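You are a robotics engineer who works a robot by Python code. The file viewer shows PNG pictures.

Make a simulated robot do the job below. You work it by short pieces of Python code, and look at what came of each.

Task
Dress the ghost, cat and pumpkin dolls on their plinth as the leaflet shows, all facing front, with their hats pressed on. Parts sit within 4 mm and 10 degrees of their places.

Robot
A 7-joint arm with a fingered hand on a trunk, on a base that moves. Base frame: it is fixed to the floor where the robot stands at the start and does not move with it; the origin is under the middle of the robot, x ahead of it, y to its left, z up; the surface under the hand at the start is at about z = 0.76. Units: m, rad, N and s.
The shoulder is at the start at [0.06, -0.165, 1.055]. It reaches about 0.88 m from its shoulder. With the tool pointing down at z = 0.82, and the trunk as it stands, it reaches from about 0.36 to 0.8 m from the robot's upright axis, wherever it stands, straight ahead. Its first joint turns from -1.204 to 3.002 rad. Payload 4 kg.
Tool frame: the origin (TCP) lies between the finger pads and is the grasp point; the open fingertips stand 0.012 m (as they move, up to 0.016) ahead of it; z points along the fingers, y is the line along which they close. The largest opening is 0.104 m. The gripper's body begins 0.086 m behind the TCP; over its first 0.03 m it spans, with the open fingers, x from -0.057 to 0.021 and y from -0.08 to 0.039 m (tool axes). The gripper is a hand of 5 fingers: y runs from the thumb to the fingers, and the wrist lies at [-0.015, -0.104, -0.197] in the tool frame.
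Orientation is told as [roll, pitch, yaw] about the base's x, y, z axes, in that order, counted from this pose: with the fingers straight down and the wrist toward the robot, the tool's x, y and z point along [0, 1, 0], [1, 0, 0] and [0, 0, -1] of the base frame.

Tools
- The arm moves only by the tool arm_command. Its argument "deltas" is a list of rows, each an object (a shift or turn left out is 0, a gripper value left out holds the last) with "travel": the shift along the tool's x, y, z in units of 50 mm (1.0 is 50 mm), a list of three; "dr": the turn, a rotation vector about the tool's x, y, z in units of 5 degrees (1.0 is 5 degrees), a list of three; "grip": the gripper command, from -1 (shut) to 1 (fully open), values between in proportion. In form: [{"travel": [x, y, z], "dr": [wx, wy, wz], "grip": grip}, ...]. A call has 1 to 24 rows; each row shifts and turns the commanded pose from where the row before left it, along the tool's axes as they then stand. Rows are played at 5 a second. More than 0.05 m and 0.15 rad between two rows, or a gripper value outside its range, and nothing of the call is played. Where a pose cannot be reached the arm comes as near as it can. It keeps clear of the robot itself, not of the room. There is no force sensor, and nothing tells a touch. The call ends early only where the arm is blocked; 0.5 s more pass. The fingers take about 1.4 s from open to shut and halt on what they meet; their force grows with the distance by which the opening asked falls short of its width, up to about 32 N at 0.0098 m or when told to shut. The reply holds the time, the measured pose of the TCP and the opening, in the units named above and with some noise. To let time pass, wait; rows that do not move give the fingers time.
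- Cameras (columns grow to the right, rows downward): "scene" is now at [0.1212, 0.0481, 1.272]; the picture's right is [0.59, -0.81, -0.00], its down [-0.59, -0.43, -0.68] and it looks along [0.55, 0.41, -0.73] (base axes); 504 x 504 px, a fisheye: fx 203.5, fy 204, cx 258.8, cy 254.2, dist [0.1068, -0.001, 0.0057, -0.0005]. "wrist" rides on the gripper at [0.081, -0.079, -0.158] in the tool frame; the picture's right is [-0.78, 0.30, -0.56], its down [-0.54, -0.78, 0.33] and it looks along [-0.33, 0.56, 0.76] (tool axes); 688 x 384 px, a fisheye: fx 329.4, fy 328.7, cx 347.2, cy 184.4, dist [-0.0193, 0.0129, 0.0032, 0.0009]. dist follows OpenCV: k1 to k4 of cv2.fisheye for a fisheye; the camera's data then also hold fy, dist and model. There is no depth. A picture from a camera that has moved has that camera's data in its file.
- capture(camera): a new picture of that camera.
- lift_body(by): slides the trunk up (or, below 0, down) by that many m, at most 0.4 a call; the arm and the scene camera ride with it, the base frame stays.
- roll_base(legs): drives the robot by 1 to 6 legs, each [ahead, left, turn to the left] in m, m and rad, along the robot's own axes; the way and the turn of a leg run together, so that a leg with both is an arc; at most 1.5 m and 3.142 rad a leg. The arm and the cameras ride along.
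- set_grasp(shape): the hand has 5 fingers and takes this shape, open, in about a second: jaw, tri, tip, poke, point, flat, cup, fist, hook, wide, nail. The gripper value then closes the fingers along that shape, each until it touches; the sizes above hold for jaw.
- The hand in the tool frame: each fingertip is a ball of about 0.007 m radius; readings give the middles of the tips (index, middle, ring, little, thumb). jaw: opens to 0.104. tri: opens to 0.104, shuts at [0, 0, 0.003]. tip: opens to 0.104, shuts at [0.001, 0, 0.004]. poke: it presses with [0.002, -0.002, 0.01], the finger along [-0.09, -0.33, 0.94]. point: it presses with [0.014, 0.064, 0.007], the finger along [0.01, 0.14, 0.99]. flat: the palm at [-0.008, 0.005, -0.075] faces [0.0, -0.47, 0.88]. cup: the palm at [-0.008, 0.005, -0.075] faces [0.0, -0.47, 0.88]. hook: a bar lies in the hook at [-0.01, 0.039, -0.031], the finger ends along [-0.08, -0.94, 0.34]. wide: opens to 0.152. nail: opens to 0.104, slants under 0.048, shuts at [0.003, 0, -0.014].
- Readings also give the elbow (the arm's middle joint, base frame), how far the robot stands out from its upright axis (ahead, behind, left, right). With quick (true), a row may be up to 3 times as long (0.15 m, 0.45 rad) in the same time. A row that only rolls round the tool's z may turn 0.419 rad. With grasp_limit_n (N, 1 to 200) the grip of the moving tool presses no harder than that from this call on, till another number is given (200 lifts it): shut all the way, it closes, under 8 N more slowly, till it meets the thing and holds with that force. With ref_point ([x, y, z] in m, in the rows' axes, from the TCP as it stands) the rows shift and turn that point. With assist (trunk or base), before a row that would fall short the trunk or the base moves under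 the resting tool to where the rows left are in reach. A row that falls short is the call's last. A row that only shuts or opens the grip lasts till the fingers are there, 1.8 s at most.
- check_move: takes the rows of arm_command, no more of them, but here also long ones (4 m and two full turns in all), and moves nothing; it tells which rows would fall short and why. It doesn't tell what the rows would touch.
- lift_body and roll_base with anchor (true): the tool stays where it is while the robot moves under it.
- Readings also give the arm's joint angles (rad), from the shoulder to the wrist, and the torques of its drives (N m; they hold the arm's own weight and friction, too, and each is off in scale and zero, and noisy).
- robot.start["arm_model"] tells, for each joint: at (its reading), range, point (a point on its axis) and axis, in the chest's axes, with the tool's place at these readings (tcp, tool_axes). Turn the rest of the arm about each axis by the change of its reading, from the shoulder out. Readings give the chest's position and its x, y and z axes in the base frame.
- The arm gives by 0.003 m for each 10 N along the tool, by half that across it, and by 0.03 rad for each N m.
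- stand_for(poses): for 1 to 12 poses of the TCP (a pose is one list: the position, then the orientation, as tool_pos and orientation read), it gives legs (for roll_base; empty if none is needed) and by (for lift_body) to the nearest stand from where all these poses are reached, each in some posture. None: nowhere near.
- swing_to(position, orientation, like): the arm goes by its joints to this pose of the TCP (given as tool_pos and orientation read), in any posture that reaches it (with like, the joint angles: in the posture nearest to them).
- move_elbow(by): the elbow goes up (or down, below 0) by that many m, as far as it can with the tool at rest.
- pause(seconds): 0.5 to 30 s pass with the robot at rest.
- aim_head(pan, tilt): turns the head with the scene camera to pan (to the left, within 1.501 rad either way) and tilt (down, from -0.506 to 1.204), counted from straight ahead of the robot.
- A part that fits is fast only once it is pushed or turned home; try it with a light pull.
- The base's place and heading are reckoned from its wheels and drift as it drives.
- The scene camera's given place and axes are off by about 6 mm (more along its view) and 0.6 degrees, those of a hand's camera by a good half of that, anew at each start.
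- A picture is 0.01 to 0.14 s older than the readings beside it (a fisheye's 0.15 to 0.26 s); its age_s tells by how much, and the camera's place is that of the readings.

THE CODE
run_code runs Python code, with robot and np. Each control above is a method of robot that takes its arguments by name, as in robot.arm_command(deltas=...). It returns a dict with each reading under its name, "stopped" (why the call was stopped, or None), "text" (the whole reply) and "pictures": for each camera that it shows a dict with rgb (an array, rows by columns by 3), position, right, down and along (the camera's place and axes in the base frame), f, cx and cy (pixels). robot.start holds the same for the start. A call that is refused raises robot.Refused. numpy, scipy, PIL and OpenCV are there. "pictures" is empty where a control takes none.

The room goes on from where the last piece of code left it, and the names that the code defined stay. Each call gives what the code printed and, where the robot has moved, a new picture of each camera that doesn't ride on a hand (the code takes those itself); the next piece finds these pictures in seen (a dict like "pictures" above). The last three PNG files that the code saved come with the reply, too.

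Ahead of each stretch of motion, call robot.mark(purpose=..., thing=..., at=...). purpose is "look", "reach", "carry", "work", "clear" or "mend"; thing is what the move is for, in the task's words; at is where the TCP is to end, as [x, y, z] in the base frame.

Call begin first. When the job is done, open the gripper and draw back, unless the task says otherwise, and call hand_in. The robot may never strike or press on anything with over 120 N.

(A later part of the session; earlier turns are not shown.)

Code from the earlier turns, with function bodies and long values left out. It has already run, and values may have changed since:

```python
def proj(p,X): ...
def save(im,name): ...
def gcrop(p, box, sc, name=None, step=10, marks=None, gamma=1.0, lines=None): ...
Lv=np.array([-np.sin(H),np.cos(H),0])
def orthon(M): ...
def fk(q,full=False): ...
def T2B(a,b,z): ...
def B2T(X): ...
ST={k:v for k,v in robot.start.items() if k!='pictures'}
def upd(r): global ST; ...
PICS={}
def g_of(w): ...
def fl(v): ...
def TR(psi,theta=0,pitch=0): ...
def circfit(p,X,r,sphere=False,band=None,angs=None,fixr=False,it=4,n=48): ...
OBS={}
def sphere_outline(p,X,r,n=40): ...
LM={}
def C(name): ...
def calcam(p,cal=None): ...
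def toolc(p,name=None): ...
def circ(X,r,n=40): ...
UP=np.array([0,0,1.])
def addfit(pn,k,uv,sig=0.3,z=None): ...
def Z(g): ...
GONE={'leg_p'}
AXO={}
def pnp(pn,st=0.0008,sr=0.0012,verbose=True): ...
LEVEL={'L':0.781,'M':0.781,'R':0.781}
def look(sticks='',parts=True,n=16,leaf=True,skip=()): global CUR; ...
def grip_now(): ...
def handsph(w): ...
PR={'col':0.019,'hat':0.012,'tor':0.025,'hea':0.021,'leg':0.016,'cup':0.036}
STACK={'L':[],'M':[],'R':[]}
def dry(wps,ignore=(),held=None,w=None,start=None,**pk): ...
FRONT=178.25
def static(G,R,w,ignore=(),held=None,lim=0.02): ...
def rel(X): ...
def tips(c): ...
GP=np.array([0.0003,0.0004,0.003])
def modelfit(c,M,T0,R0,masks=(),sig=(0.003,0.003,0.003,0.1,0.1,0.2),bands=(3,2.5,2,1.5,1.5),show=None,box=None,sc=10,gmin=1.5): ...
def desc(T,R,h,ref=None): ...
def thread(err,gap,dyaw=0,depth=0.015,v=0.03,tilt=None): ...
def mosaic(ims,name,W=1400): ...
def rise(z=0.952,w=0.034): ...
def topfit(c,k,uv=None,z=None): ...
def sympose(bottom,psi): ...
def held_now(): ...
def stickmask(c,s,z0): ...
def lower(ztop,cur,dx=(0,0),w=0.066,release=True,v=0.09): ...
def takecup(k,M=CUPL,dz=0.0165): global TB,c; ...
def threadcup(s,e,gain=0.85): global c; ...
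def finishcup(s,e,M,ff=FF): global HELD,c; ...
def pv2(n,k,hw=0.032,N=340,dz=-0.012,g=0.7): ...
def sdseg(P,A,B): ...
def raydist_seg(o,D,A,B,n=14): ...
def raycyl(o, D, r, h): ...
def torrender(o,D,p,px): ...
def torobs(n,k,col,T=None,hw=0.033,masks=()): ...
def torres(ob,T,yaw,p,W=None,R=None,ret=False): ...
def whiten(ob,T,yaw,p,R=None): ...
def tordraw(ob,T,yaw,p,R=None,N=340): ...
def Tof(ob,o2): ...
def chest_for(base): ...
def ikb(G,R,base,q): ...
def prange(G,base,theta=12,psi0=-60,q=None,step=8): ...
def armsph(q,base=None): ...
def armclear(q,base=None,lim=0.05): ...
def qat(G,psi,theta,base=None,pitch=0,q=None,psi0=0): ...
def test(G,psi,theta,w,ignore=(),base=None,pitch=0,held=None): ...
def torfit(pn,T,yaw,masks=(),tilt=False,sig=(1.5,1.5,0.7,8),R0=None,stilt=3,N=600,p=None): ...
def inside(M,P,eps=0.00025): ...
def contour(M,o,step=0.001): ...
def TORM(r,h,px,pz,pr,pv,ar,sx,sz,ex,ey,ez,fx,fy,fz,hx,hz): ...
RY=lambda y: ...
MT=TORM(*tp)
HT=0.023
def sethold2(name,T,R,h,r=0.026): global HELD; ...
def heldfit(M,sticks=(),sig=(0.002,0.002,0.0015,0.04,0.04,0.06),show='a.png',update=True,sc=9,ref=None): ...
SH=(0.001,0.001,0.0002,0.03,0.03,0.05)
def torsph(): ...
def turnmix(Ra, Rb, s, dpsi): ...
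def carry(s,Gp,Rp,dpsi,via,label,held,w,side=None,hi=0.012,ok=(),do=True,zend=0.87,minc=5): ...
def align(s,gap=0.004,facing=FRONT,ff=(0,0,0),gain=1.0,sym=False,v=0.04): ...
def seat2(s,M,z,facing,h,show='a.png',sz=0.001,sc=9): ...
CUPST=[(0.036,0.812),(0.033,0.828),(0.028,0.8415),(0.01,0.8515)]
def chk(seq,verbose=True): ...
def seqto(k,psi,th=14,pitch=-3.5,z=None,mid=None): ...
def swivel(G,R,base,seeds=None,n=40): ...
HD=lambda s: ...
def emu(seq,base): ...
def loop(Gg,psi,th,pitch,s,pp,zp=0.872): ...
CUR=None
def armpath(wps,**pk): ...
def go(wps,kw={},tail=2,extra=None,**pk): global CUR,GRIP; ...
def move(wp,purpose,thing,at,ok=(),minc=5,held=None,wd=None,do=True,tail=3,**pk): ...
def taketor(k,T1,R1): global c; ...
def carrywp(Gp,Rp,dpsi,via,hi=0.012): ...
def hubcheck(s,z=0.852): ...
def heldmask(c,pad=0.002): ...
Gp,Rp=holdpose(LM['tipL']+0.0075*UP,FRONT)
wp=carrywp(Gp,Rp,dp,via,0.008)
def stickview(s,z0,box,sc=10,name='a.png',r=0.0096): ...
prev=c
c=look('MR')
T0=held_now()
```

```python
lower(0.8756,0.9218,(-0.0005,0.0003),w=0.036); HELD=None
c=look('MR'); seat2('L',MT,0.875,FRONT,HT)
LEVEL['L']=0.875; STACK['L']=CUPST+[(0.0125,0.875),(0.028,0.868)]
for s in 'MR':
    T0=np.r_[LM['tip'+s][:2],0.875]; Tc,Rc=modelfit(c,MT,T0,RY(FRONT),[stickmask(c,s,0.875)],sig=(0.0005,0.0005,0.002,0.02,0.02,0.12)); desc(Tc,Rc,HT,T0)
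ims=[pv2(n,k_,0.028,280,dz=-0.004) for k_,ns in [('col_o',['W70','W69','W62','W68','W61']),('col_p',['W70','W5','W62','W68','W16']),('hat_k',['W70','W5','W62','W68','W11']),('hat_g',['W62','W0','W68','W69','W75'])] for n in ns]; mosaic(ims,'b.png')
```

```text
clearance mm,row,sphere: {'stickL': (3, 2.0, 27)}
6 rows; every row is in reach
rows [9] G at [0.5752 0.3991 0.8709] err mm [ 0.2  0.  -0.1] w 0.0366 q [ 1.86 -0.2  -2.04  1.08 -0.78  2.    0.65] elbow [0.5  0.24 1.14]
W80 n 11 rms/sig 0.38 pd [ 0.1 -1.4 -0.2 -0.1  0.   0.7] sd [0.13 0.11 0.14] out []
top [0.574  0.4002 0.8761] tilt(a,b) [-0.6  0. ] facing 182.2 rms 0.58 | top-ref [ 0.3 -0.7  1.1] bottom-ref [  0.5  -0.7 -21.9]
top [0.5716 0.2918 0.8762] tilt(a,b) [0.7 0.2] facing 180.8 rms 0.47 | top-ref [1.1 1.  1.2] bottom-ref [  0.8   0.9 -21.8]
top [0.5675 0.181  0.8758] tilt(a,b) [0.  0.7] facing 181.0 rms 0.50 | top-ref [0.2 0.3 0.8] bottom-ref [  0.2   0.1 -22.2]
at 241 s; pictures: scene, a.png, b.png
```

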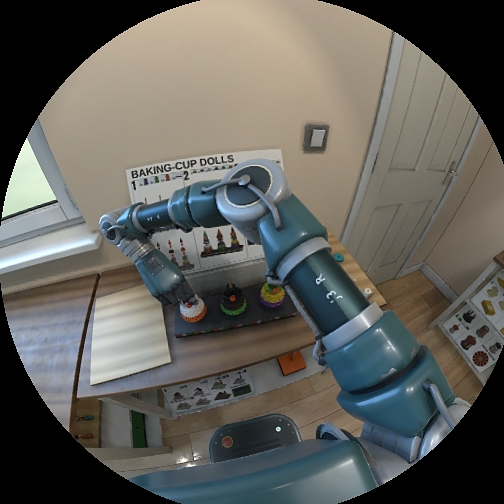

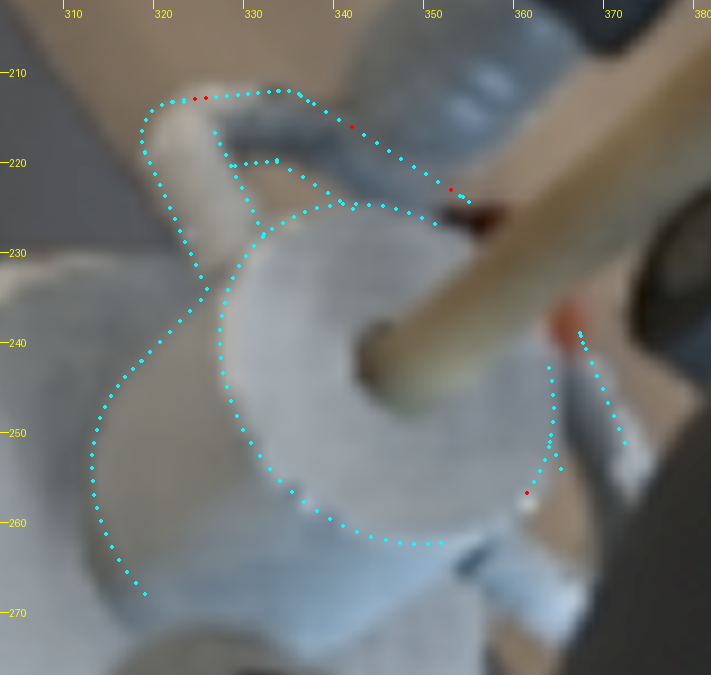

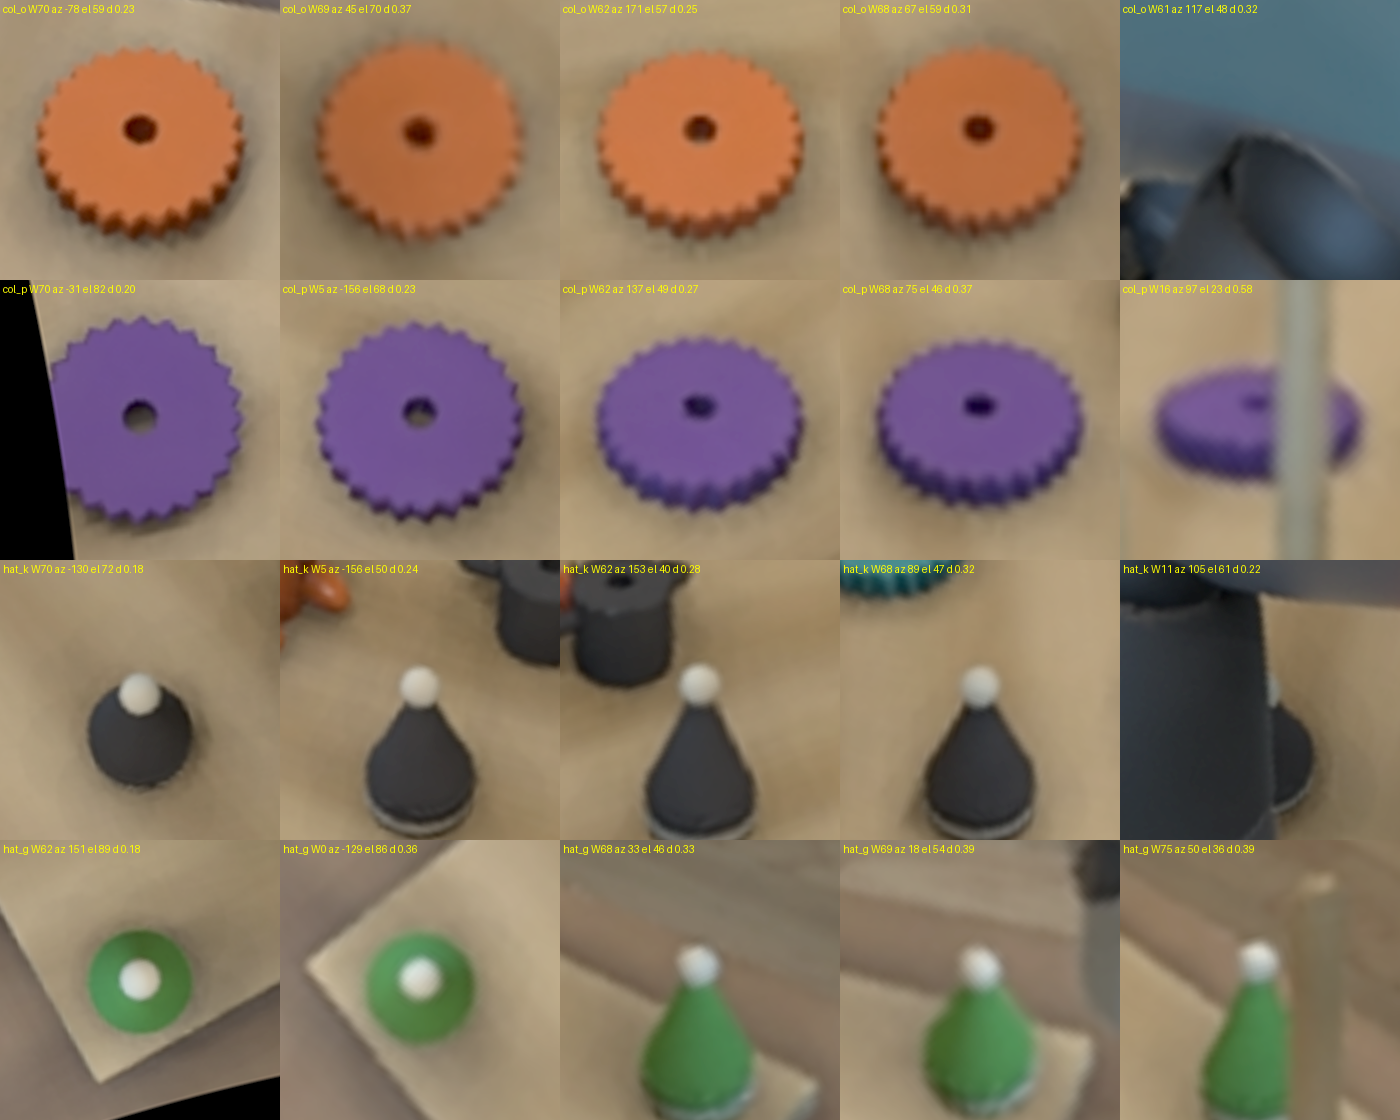

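```python
r0=rise(0.952,0.036); robot.mark(purpose='clear',thing='white torso',at=fl(r0[0]))
dry([r0],v=0.16); go([r0],v=0.16,tail=0)
robot.mark(purpose='reach',thing='orange collar',at=fl(LM['col_o']))
r=upd(robot.set_grasp(shape='nail')); GRIP=1.0; CUR=None; print(r['text'][:500])
c=look('MR'); save(c['rgb'],'b.png')
for w_ in (0.052,0.048,0.044,0.04,0.03,0.0):
    r=robot.check_move(deltas=[Z(g_of(w_))]*3); print(w_,r['text'])
```

```text
clearance mm,row,sphere: {'dollL5': (-8, 0.0, 10), 'stickL': (2, 0.0, 27), 'dollL4': (5, 0.7, 10), 'dollL3': (15, 0.0, 10), 'dollL2': (18, 0.0, 10)}
5 rows; every row is in reach
rows [5] G at [0.5756 0.3996 0.9503] err mm [ 0.6  2.  -1.7] w 0.0364 q [ 2.17 -0.32 -2.35  1.04 -0.41  2.    0.42] elbow [0.46 0.27 1.22]
clock: 243.7
tool_pos: [0.4656, 0.5231, 0.9541]
orientation: [0.197, -0.114, -2.371]
width: 0.0995
shape: nail
fingertips: [[-0.0004, 0.0547, 0.0043], [-0.0095, -0.0028, -0.0468], [-0.0249, -0.0073, -0.0561], [-0.0361, -0.0076, -0.0614], [0.0001, -0.0592, 0.0022]]
joint angles: [2.166, -0.316, -2.347, 1.035, -0.414, 2.005, 0.422]
joint torques: [11.68, 6.14, 2.4, -5.62, 0.25, 0.88, 0.02]
elbow: [0.3739, 0.3713, 1.2255]
trunk travel left (down, up): [-0.549, 0.361]
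robot x, y, heading: [0.0424, 0
W81 n 22 rms/sig 0.73 pd [ 0.5 -1.3  1.9 -0.5 -0.5  0.8] sd [0.19 0.14 0.19] out [('axM', [4.0, 0.0])]
0.052 every row is in reach
fingertips at the last pose, as now bent (base frame): [[0.427, 0.484, 0.957], [0.459, 0.541, 0.999], [0.451, 0.557, 1.004], [0.443, 0.566, 1.007], [0.508, 0.563, 0.946]]
0.048 every row is in reach
fingertips at the last pose, as now bent (base frame): [[0.427, 0.484, 0.957], [0.459, 0.541, 0.999], [0.451, 0.557, 1.004], [0.443, 0.566, 1.007], [0.508, 0.563, 0.946]]
0.044 every row is in reach
fingertips at the last pose, as now bent (base frame): [[0.427, 0.484, 0.957], [0.459, 0.541, 0.999], [0.451, 0.557, 1.004], [0.443, 0.566, 1.007], [0.508, 0.563, 0.946]]
0.04 every row is in reach
fingertips at the last pose, as now bent (base frame): [[0.427, 0.484, 0.957], [0.459, 0.541, 0.999], [0.451, 0.557, 1.004], [0.443, 0.566, 1.007], [0.508, 0.563, 0.946]]
0.03 every row is in reach
fingertips at the last pose, as now bent (base frame): [[0.427, 0.484, 0.957], [0.459, 0.541, 0.999], [0.451, 0.557, 1.004], [0.443, 0.566, 1.007], [0.508, 0.563, 0.946]]
0.0 every row is in reach
fingertips at the last pose, as now bent (base frame): [[0.427, 0.484, 0.957], [0.459, 0.541, 0.999], [0.451, 0.557, 1.004], [0.443, 0.566, 1.007], [0.508, 0.563, 0.946]]
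at 244 s; pictures: scene, b.png
```

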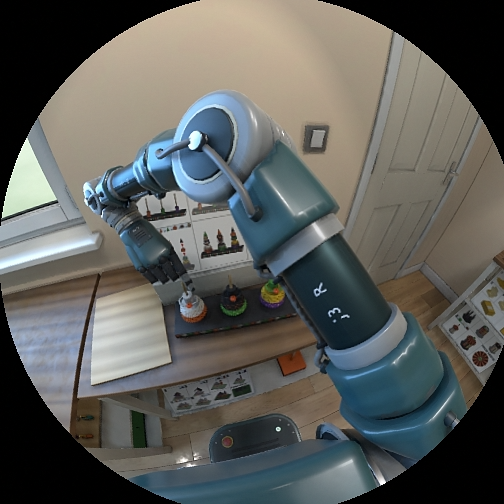

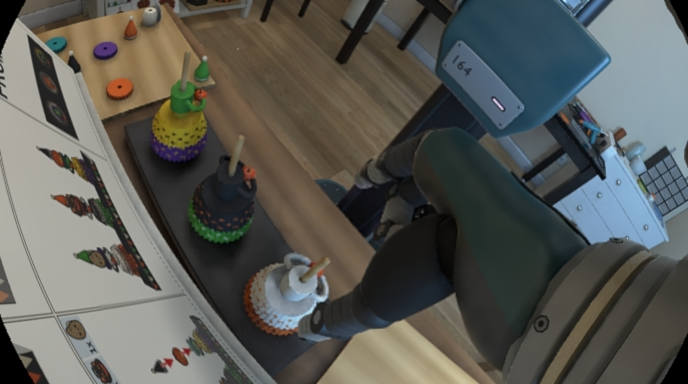

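```python
PR['col']=0.021; k='col_o'; Rg=TR(-45,9); Gg=np.r_[LM[k][:2],0.786]; G,R=grip_now()
wp=[(T2B(0.572,0.30,0.957),TR(-122,11,-3),g_of(0.07)),(T2B(0.578,0.17,0.955),TR(-88,10),g_of(0.047)),(T2B(0.595,0.08,0.91),TR(-60,9),None),(Gg+0.05*UP,TR(-47,9),None),(Gg,Rg,None)]
move(wp,'reach','orange collar',LM[k],ok=[k],v=0.26)
c=look('LMR'); T=topfit(c,k); print(B2T(T),rel(T),ST['fingertips'],ST['width'])
gcrop(c,(280,170,420,320),6,name='a.png',gamma=0.75,lines=tips(c)); save(c['rgb'],'b.png')
```

```text
clearance mm,row,sphere: {'col_o': (6, 17.0, 0), 'stickR': (9, 9.7, 10), 'table': (12, 17.0, 10)}
arm {} q end [ 1.22  1.27 -1.44  2.2  -2.44  1.45 -1.3 ] 0.0
17 rows; every row is in reach
rows [20] G at [0.6041 0.0449 0.7883] err mm [0.1 2.9 2.3] w 0.0481 q [ 1.89  1.22 -2.18  2.22 -2.37  1.33 -1.12] elbow [ 0.31 -0.15  1.08]
W82 n 4 rms/sig 2.84 pd [-0.3 -2.3 -0.3 -0.7  0.5 -1.5] sd [0.37 0.35 0.45] out [('hat_k', [5.0, 6.0])]
[0.6037 0.0421 0.7768] [  0.2   0.8 -11.3] [[0.0007, 0.0303, -0.0138], [-0.0092, -0.0038, -0.0468], [-0.0249, -0.0073, -0.0561], [-0.0361, -0.0076, -0.0614], [0.0009, -0.0303, -0.0138]] 0.0481
at 248 s; pictures: scene, a.png, b.png
```

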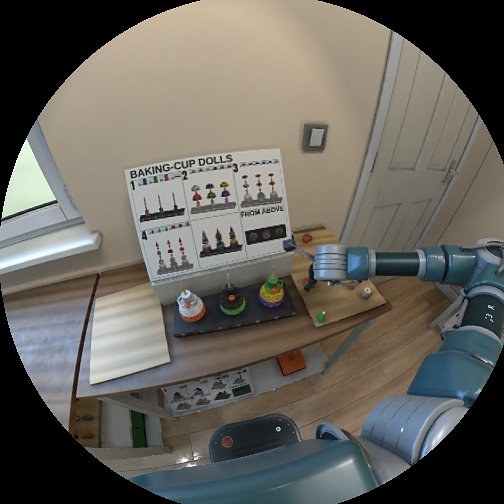

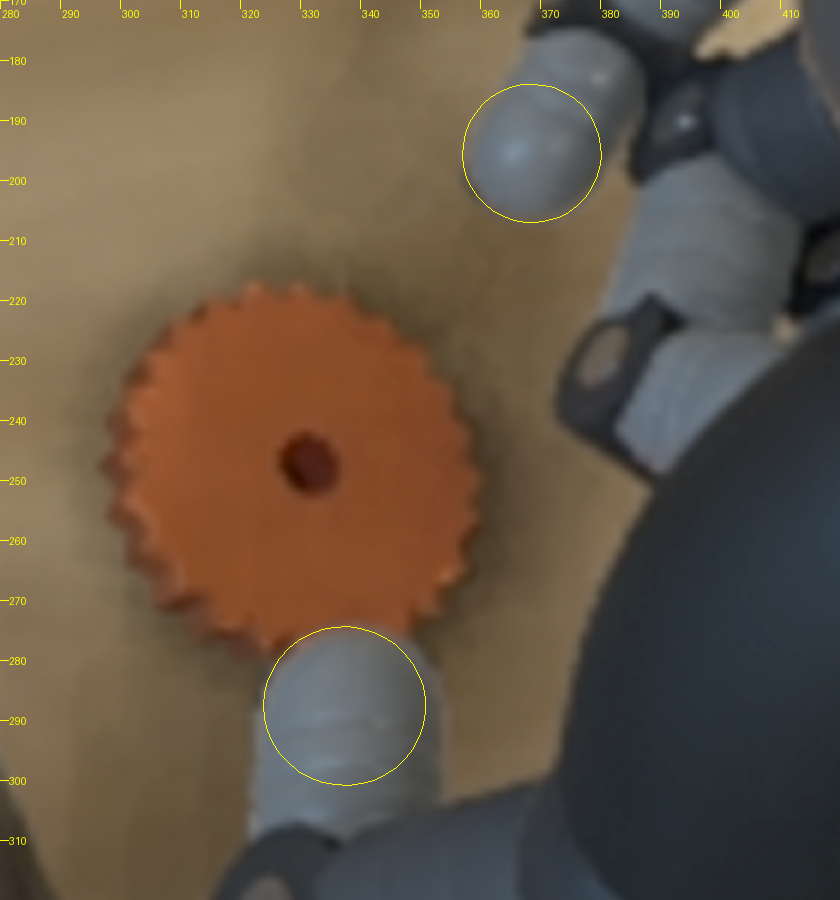

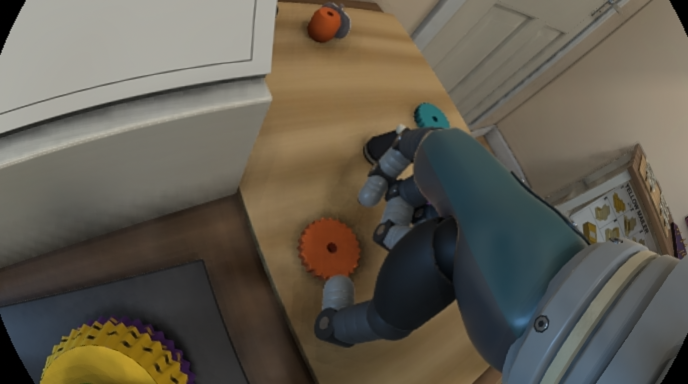

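```python
GPT=GP.copy(); GPN=np.array([0.001,0,-0.0138]); GP=GPN.copy(); _handsph_tip=handsph; SHAPE='nail'
def handsph(w):
    S=_handsph_tip(w)
    if SHAPE!='nail': return S
    h=w/2; S=S.copy(); L=[]
    def seg(a,b,ra,rb,n):
        for t in np.linspace(0,1,n): L.append(list(np.array(a)*(1-t)+np.array(b)*t)+[ra*(1-t)+rb*t])
    tip=(0.001,h+0.007,-0.0138); dip=(0.003,h+0.018,-0.030); pip=(0.007,0.026+0.75*h,-0.05); mcp=(0.011,0.022,-0.074)
    seg(tip,dip,0.007,0.008,3); seg(dip,pip,0.0085,0.0095,3); seg(pip,mcp,0.0095,0.013,4)
    tip=(0.001,-h-0.007,-0.0138); ip=(0.001,-h-0.030,-0.023); mc=(0.001,-0.040-0.45*h,-0.055); bs=(0.003,-0.032,-0.088)
    seg(tip,ip,0.0075,0.0095,4); seg(ip,mc,0.0105,0.014,4); seg(mc,bs,0.016,0.018,3)
    S[:21]=L; return S
OBS.pop((CUR,'hat_k'),None); pnp(CUR); c=C(CUR); T=topfit(c,k); print(B2T(T),rel(T))
ct=calcam(c); gcrop(c,(280,130,470,360),4.5,name='a.png',gamma=0.75,lines=[(sphere_outline(ct,s[:3],s[3]),(255,255,0) if i<21 else (0,255,255)) for i,s in enumerate(handsph(0.0466)[:29])])
MC=[('cyl',0,0,-0.008,0,0.0198,0.0198,''),('ring',0,0,0,0.0033),('ring',0,0,0,0.0198)]
Rn=TR(-45,6); xh=np.cross(UP,Rn[:,1]); xh/=np.linalg.norm(xh); print(xh@Rn[:,0]); Gg=T-0.0025*xh-0.0027*UP; print(static(Gg,Rn,0.047,[]))
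```

```text
W82 n 3 rms/sig 0.85 pd [-0.2 -2.3 -0.3 -0.7  0.5 -1.4] sd [0.32 0.34 0.46] out []
[0.6038 0.0421 0.7768] [  2.1   1.3 -28. ]
0.9945218953682734
{'table': (1, 0.0, 10), 'col_o': (1, 0.0, 27), 'stickR': (18, 0.0, 60)}
at 248 s; pictures: a.png
```

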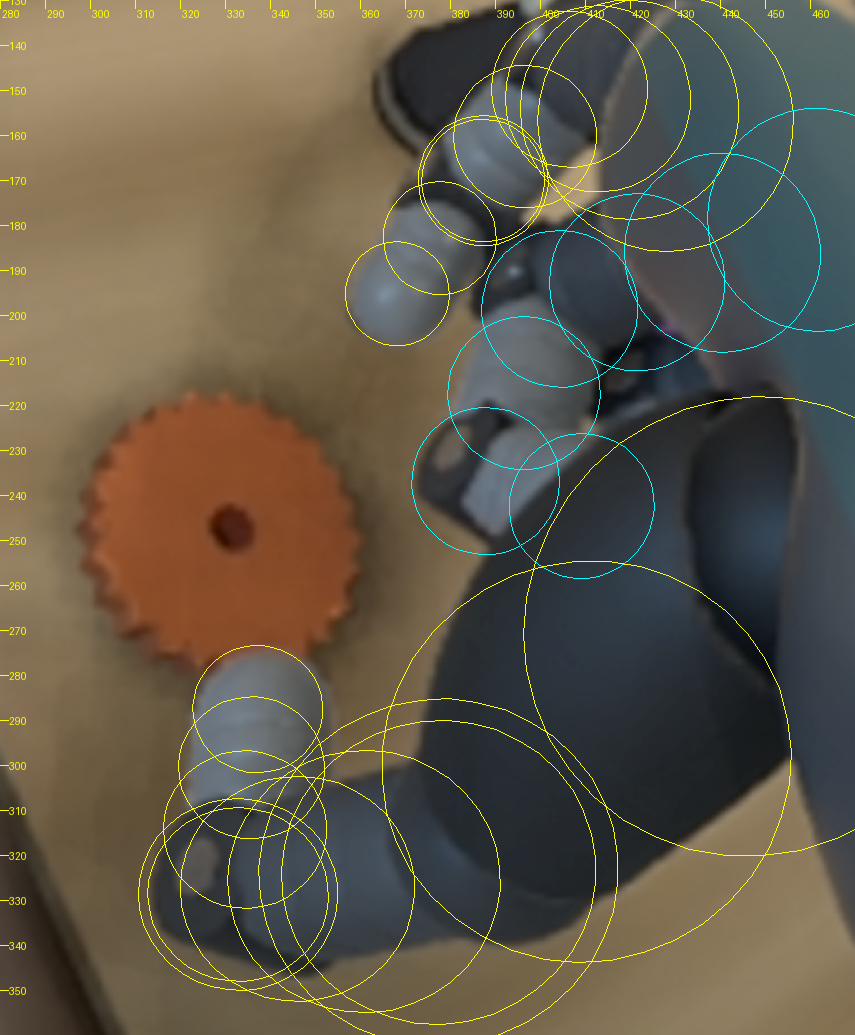

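```python
go([(Gg+0.018*UP,Rn,g_of(0.047)),(Gg+0.0105*UP,Rn,None)],v=0.06,blend=0.003,tail=3)
c=look('LMR',skip=['hat_k']); T=topfit(c,k); print(B2T(T),rel(T)); im1=gcrop(c,(295,180,405,305),6,gamma=0.75,lines=tips(c)); tq0=np.array(ST['joint torques'])
Gg=T-0.0025*xh-0.0027*UP
go([(Gg+0.005*UP,Rn,None),(Gg,Rn,None)],v=0.03,blend=0.002,tail=2)
c=look('LMR',skip=['hat_k']); T=topfit(c,k); print(B2T(T),rel(T),ST['fingertips'],np.array(ST['joint torques'])-tq0); mosaic([im1,gcrop(c,(295,180,405,305),6,gamma=0.75,lines=tips(c))],'a.png')
```

```text
rows [6] G at [0.6035 0.0444 0.7829] err mm [ 1.4  4.1 -1.7] w 0.0481 q [ 1.85  1.17 -2.19  2.19 -2.37  1.33 -1.11] elbow [ 0.32 -0.15  1.08]
W83 n 2 rms/sig 8.87 pd [ 0.1 -0.2  0.1 -0.1 -0.   0.1] sd [0.49 0.63 0.53] out [('col_o', [18.0, -1.0])]
[0.6048 0.0454 0.7768] [ 1.8  0.  -6.2]
rows [4] G at [0.6018 0.0433 0.7769] err mm [-1.3 -0.3  2.8] w 0.0453 q [ 1.78  1.17 -2.14  2.18 -2.4   1.34 -1.12] elbow [ 0.33 -0.15  1.07]
W84 n 2 rms/sig 0.60 pd [ 1.1 -1.2  0.3 -0.2 -0.2 -0.1] sd [0.3  0.39 0.51] out []
[0.6039 0.0421 0.7768] [ 1.   0.7 -0.5] [[0.0007, 0.0303, -0.0138], [-0.0092, -0.0038, -0.0468], [-0.0249, -0.0073, -0.0561], [-0.0361, -0.0076, -0.0614], [0.0009, -0.0303, -0.0138]] [-0.64  1.57 -1.56 -1.26  0.29 -0.09 -0.04]
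at 251 s; pictures: scene, a.png
```

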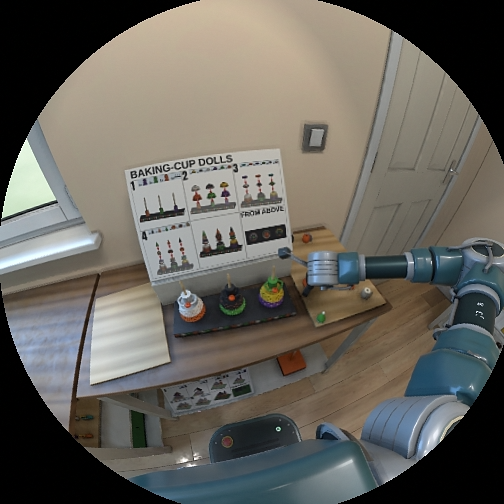

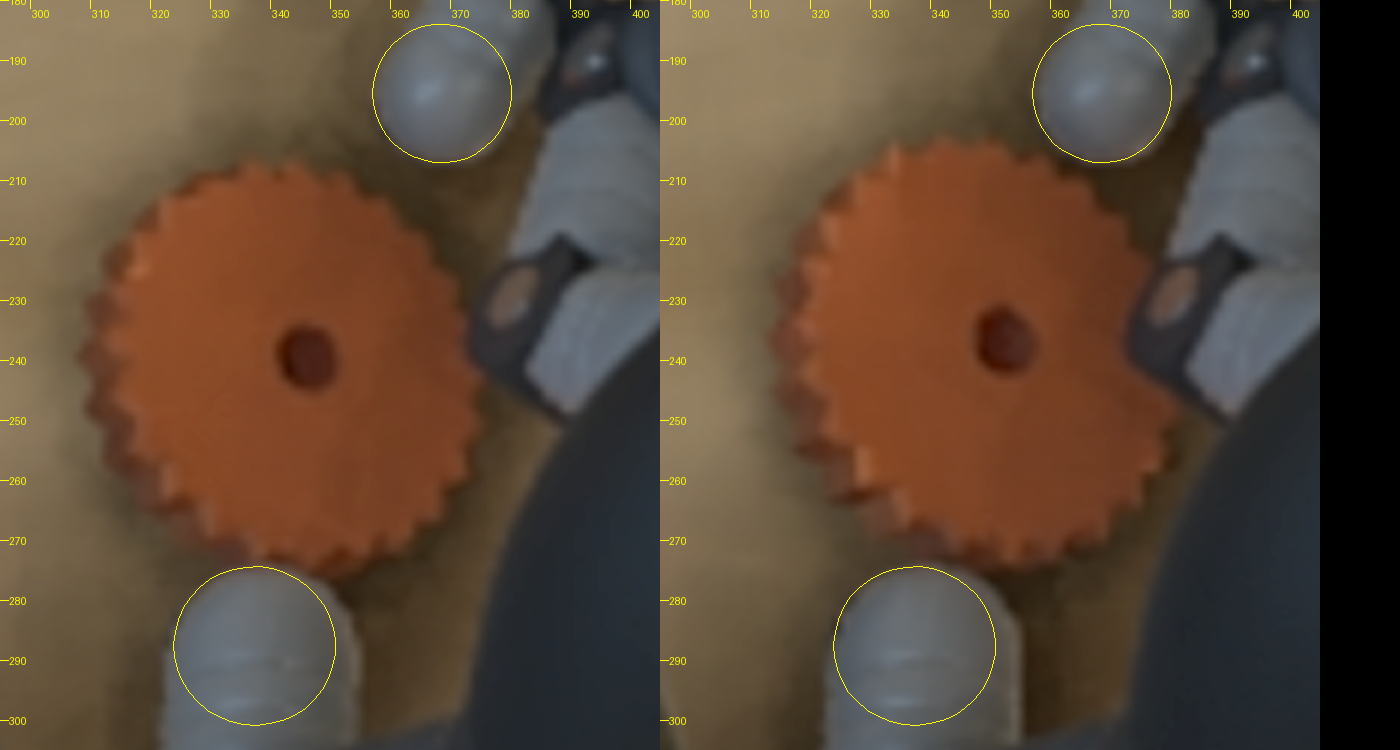

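```python
def force(tq,tq0,q=None):
    q=np.array(ST['joint angles']) if q is None else q; p,R,ps,axs=fk(q,True); ca=orthon(np.array(ST['chest axes']).T); J=np.cross(axs,p+R@GP-ps)@ca.T
    d=np.array(tq)-np.array(tq0); W=1/np.array([.6,.6,.5,.5,.12,.12,.08]); F=np.linalg.lstsq(-J*W[:,None],d*W,rcond=None)[0]; print('F on hand (a,b,z)',B2T(F).round(1),'res',(d+J@F).round(2),'Jz',(-J[:,2]).round(2)); return F
force(ST['joint torques'],tq0); force(ST['joint torques'],PICS['W82']['st']['joint torques']); force(tq0,PICS['W82']['st']['joint torques'])
OBS.pop(('W83','col_o'),None); c83=C('W83'); addfit('W83','col_o',(346,239.5)); pnp('W83'); t,R=toolc(PICS['W83'],'W83'); print(B2T(t+R@GP), B2T(grip_now()[0]))
```

```text
F on hand (a,b,z) [-1.7  1.1  5. ] res [ 1.    1.25 -0.13 -0.47  0.11 -0.11 -0.01] Jz [-0.42  0.02 -0.35 -0.    0.1  -0.01 -0.01]
F on hand (a,b,z) [-1.7  1.   5.2] res [ 1.57  2.61 -0.7  -0.09  0.04 -0.22 -0.08] Jz [-0.42  0.02 -0.35 -0.    0.1  -0.01 -0.01]
F on hand (a,b,z) [ 0.  -0.1  0.3] res [ 0.57  1.36 -0.57  0.38 -0.06 -0.11 -0.07] Jz [-0.42  0.02 -0.35 -0.    0.1  -0.01 -0.01]
W83 n 2 rms/sig 8.87 pd [ 0.1 -0.2  0.1 -0.1 -0.   0.1] sd [0.49 0.63 0.53] out [('col_o', [18.0, -1.0])]
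[0.6036 0.0442 0.7831] [0.6027 0.0418 0.7773]
at 251 s; pictures: none, as the robot has not moved
```

```python
r=upd(robot.arm_command(deltas=[Z(-1),Z(-1)],grasp_limit_n=5)); GRIP=-1; CUR=None; GONE.add(k)
c=look('LMR',skip=['hat_k']); T2=circfit(c,T,0.0033)[0]; print('moved',np.round(B2T(T2-T)*1e3,1),rel(T2),ST['width'],ST['fingertips']); im1=gcrop(c,(295,180,405,305),6,gamma=0.75,lines=tips(c))
sethold2(k,T2,RY(0),0.008,0.021); HELD['rb']=0.021
robot.mark(purpose='carry',thing='orange collar',at=fl(np.r_[LM['tipM'][:2],0.883]))
G,R=grip_now(); go([(G+0.022*UP,R,-1)],v=0.04,tail=3)
c=look('LMR',skip=['hat_k']); T3=circfit(c,held_now(),0.0033)[0]; print(rel(T3),ST['width'],ST['fingertips']); mosaic([im1,gcrop(c,(295,180,405,305),6,gamma=0.75,lines=tips(c))],'a.png')
```

```text
W85 n 1 rms/sig 0.29 pd [ 0.7  0.2  0.4 -0.2 -0.4  0.4] sd [0.52 0.65 0.53] out []
moved [0.8 0.5 0. ] [2.  0.6 0.6] 0.0369 [[0.0026, 0.025, -0.0148], [-0.0083, -0.0043, -0.0507], [-0.0252, -0.0075, -0.0597], [-0.0366, -0.008, -0.0645], [0.0003, -0.0261, -0.0147]]
rows [7] G at [0.6018 0.0419 0.7981] err mm [-1.   0.4 -0. ] w 0.0362 q [ 1.82  1.19 -2.11  2.2  -2.34  1.38 -1.16] elbow [ 0.32 -0.15  1.08]
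W86 n 2 rms/sig 0.11 pd [ 0.1 -0.3  0.6 -0.4 -0.3 -0.1] sd [0.49 0.46 0.45] out []
[2.2 0.9 0.7] 0.0362 [[0.0026, 0.025, -0.0148], [-0.0088, -0.0038, -0.0541], [-0.0257, -0.0075, -0.061], [-0.0355, -0.0071, -0.0669], [0.0003, -0.0261, -0.0147]]
at 253 s; pictures: scene, a.png
```

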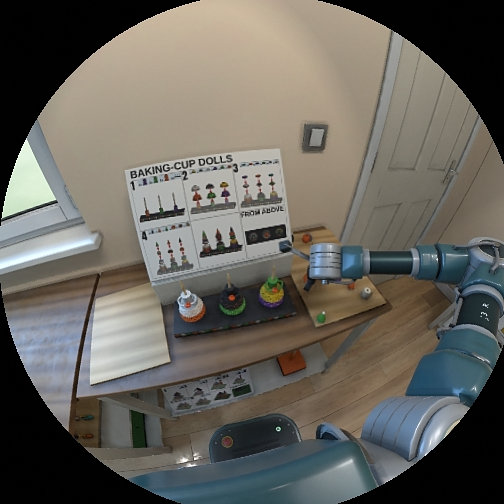

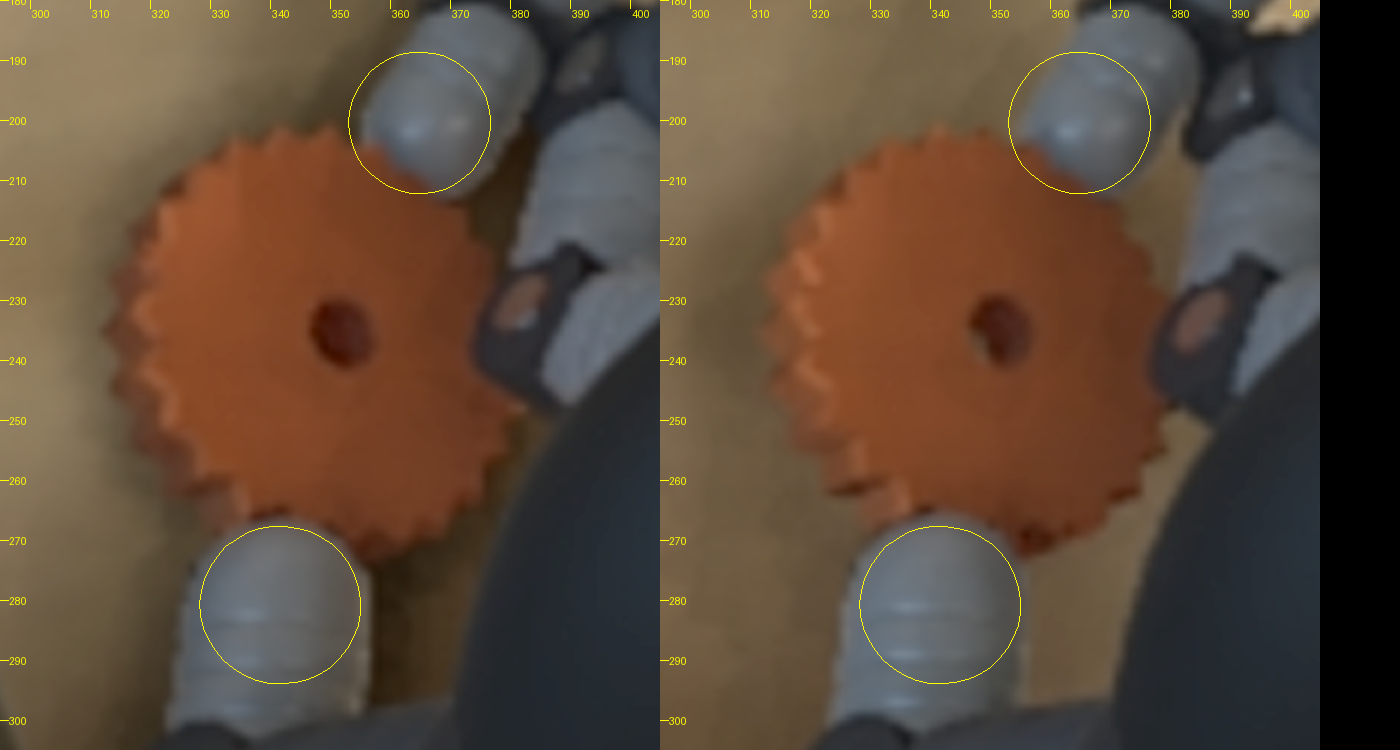

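```python
def colsph():
    S=np.array([[0.016*np.cos(a),0.016*np.sin(a),-0.004,0.0055] for a in np.linspace(0,2*np.pi,14,endpoint=False)]); S[:,:3]=HELD['top']+S[:,:3]@HELD['R'].T; return S
def holecheck(s,show='a.png'):
    global c
    c=look('LMR'.replace(s,'')); T0=held_now(); T,rr,ss,E=circfit(c,T0,0.0033,band=0.0012); T,rr,ss,E=circfit(c,T,0.0033,band=0.0012)
    print('hole-tip',np.round(B2T(T-LM['tip'+s])*1e3,1),'slip',np.round(B2T(T-T0)*1e3,1),'r',round(rr*1e3,2),round(ss*1e3,2),'w',ST['width'])
    t,R=toolc(PICS[CUR],CUR); HELD['top']=R.T@(T-t); u=proj(c,T).astype(int)
    if show: mosaic([stickview(s,LEVEL[s],(280,180,405,315),5.5,name=None,r=0.012),gcrop(c,(u[0]-15,u[1]-15,u[0]+15,u[1]+15),20,gamma=0.7,lines=[(E,(0,255,255))],marks=[proj(c,LM['tip'+s])])],show)
    return B2T(T-LM['tip'+s])
t,R=toolc(PICS[CUR],CUR); HELD['top']=R.T@(T3-t)
Gp,Rp=sympose(LM['tipM']+0.007*UP,-45); G,R=grip_now()
wp=[(G+0.04*UP,R,-1),(T2B(0.59,0.07,0.91),Rp,-1),(T2B(0.575,0.12,0.955),Rp,-1),(T2B(0.57,0.20,0.957),Rp,-1),(Gp+0.012*UP-0.03*Lv,Rp,-1),(Gp+0.008*UP,Rp,-1),(Gp,Rp,-1)]
move(wp,'carry','orange collar',np.r_[Gp[:2],0.883],held=colsph(),wd=0.038,ok=['stickM'],v=0.22,blend=0.02)
e=holecheck('M'); save(c['rgb'],'b.png')
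```

```text
clearance mm,row,sphere: {'stickM': (10, 12.0, 68)}
arm {} q end [ 2.14  0.42 -1.92  2.15 -1.67  1.65 -0.69] 0.0
12 rows; every row is in reach
rows [15] G at [0.5689 0.2903 0.9376] err mm [ 0.6  0.4 -0.9] w 0.0349 q [ 2.07  0.44 -1.84  2.16 -1.71  1.72 -0.69] elbow [0.46 0.03 1.2 ]
W87 n 26 rms/sig 0.21 pd [ 0.9 -0.6  0.4 -1.1 -0.8 -0.8] sd [0.19 0.18 0.18] out []
hole-tip [ 1.1  0.  14.7] slip [-0.2  0.6  0. ] r 3.29 0.14 w 0.0349
at 256 s; pictures: scene, a.png, b.png
```

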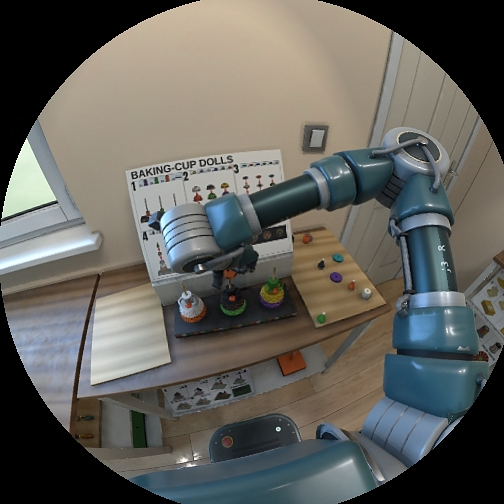

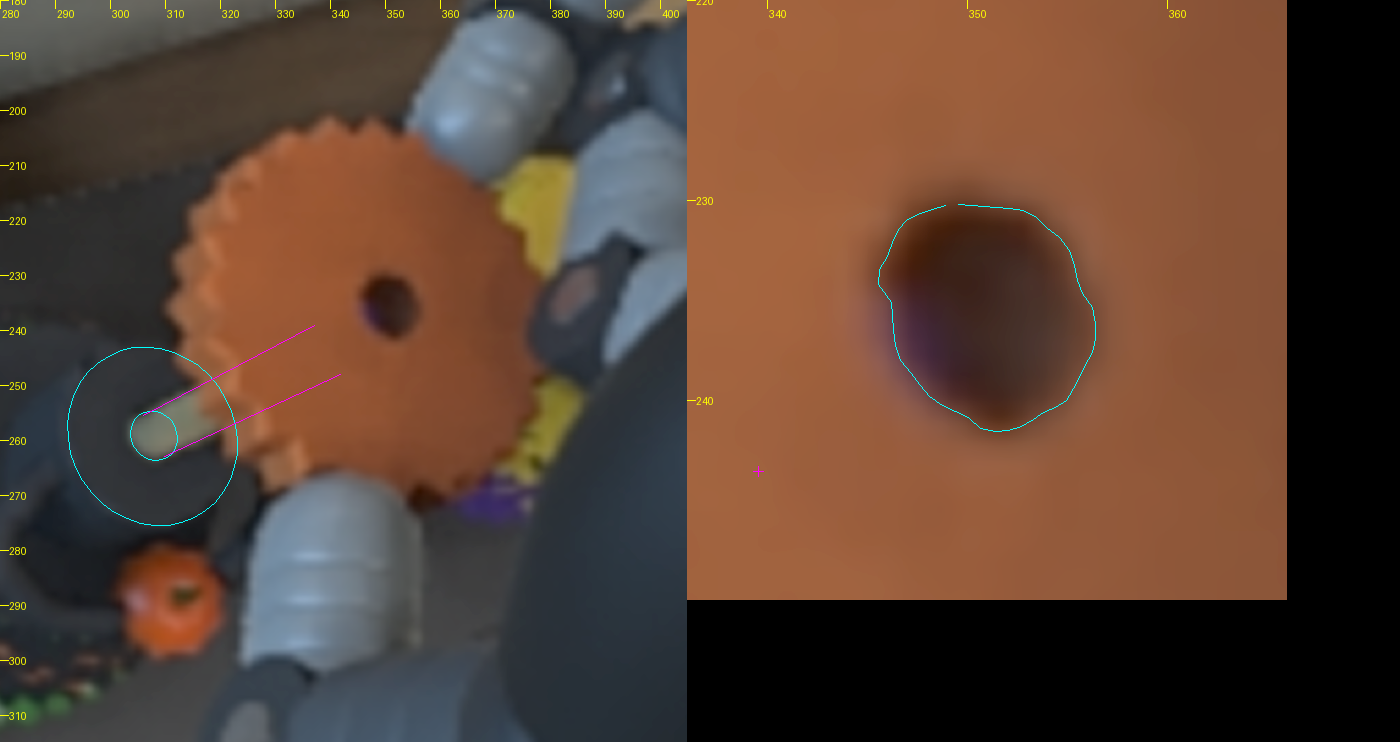

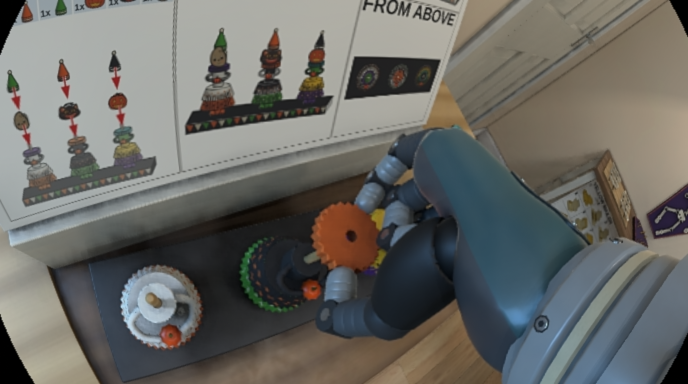

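```python
def threadcol(s,e):
    global c
    thread((e[0],e[1]),e[2]-0.008,depth=0.013,v=0.025)
    prev=c; c=look('LMR'.replace(s,'')); T0=held_now(); print('hand-side hole - tip',np.round(B2T(T0-LM['tip'+s])*1e3,1),ST['width'])
    mosaic([gcrop(x,(290,180,410,305),5.8,gamma=0.8) for x in (prev,c)],'b.png'); return B2T(T0-LM['tip'+s]),T0[2]
e2,zt=threadcol('M',e)
```

```text
rows [7] G at [0.5671 0.2914 0.9173] err mm [-1.4  2.1 -1.1] w 0.0349 q [ 2.03  0.43 -1.87  2.18 -1.75  1.71 -0.65] elbow [0.47 0.03 1.19]
W88 n 24 rms/sig 0.16 pd [ 1.1 -1.6  0.3 -0.1 -0.2 -0.6] sd [0.18 0.17 0.18] out []
hand-side hole - tip [-0.7  0.3 -5.8] 0.0349
at 258 s; pictures: scene, b.png
```

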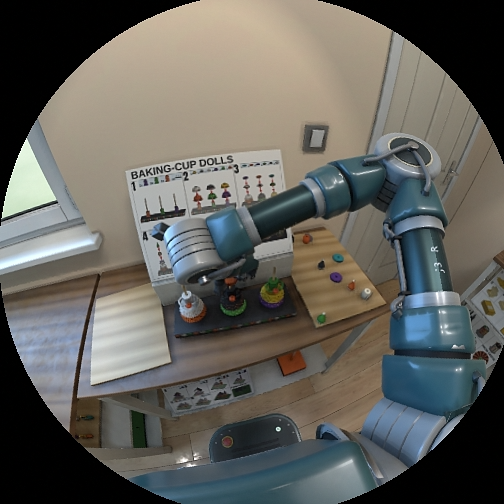

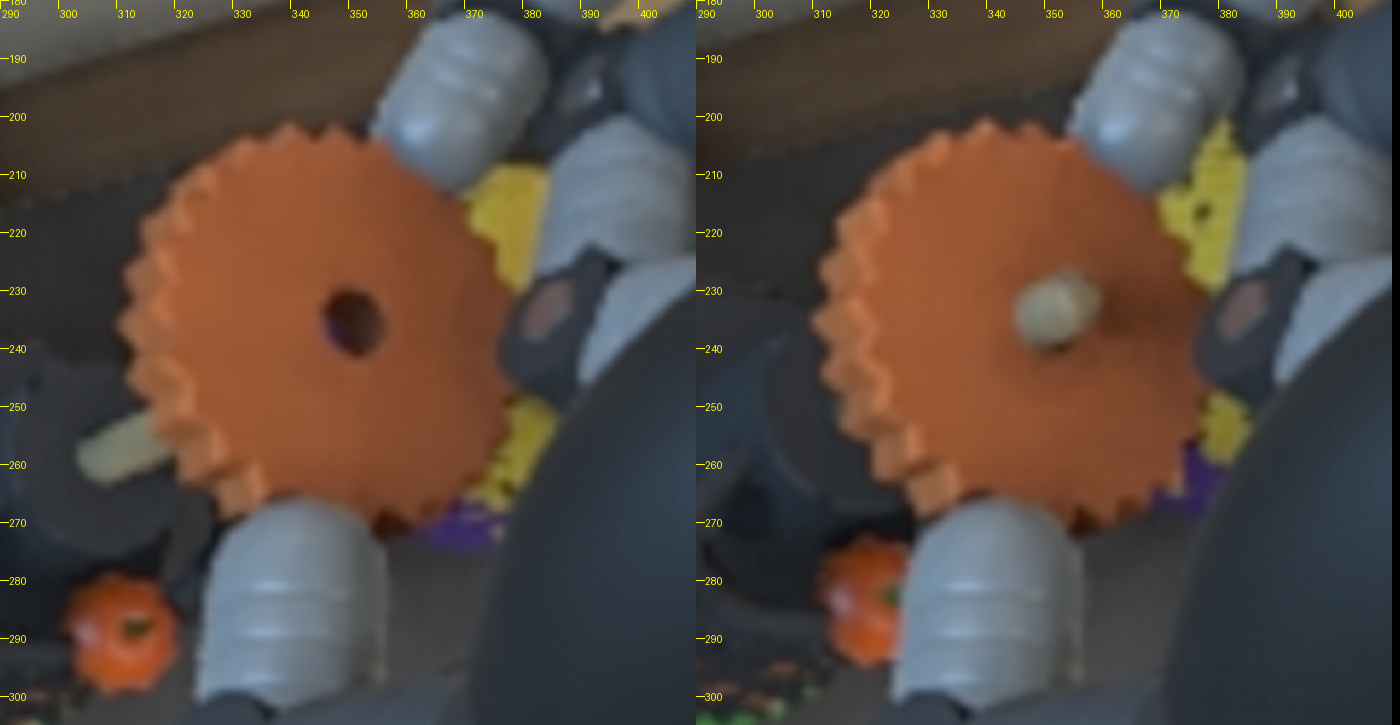

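```python
lower(0.8840,zt,(-0.6*e2[0],-0.6*e2[1]),w=0.046,v=0.07); HELD=None
c=look('LR'); LEVEL['M']=0.883; STACK['M']=CUPST+[(0.0125,0.875),(0.028,0.868),(0.021,0.883)]
stickview('M',0.883,(280,170,420,320),6,r=0.020)
T0=np.r_[LM['tipL'][:2],0.875]; Tc,Rc=modelfit(c,MT,T0,RY(FRONT),[stickmask(c,'L',0.875)],sig=(0.0005,0.0005,0.002,0.02,0.02,0.12),show='b.png'); desc(Tc,Rc,HT,T0)
```

```text
clearance mm,row,sphere: {'stickM': (4, 2.0, 27)}
6 rows; every row is in reach
rows [9] G at [0.568  0.2889 0.8827] err mm [-0.2 -0.5 -0.6] w 0.0457 q [ 1.97  0.42 -1.92  2.19 -1.84  1.69 -0.6 ] elbow [0.48 0.03 1.17]
W89 n 18 rms/sig 0.28 pd [ 0.5 -0.7 -0.1  0.6 -0.  -1.6] sd [0.16 0.17 0.17] out []
top [0.5734 0.4007 0.8794] tilt(a,b) [-2.   0.2] facing 183.6 rms 0.55 | top-ref [-0.3 -0.2  4.4] bottom-ref [  0.5  -0.3 -18.6]
at 261 s; pictures: scene, a.png, b.png
```

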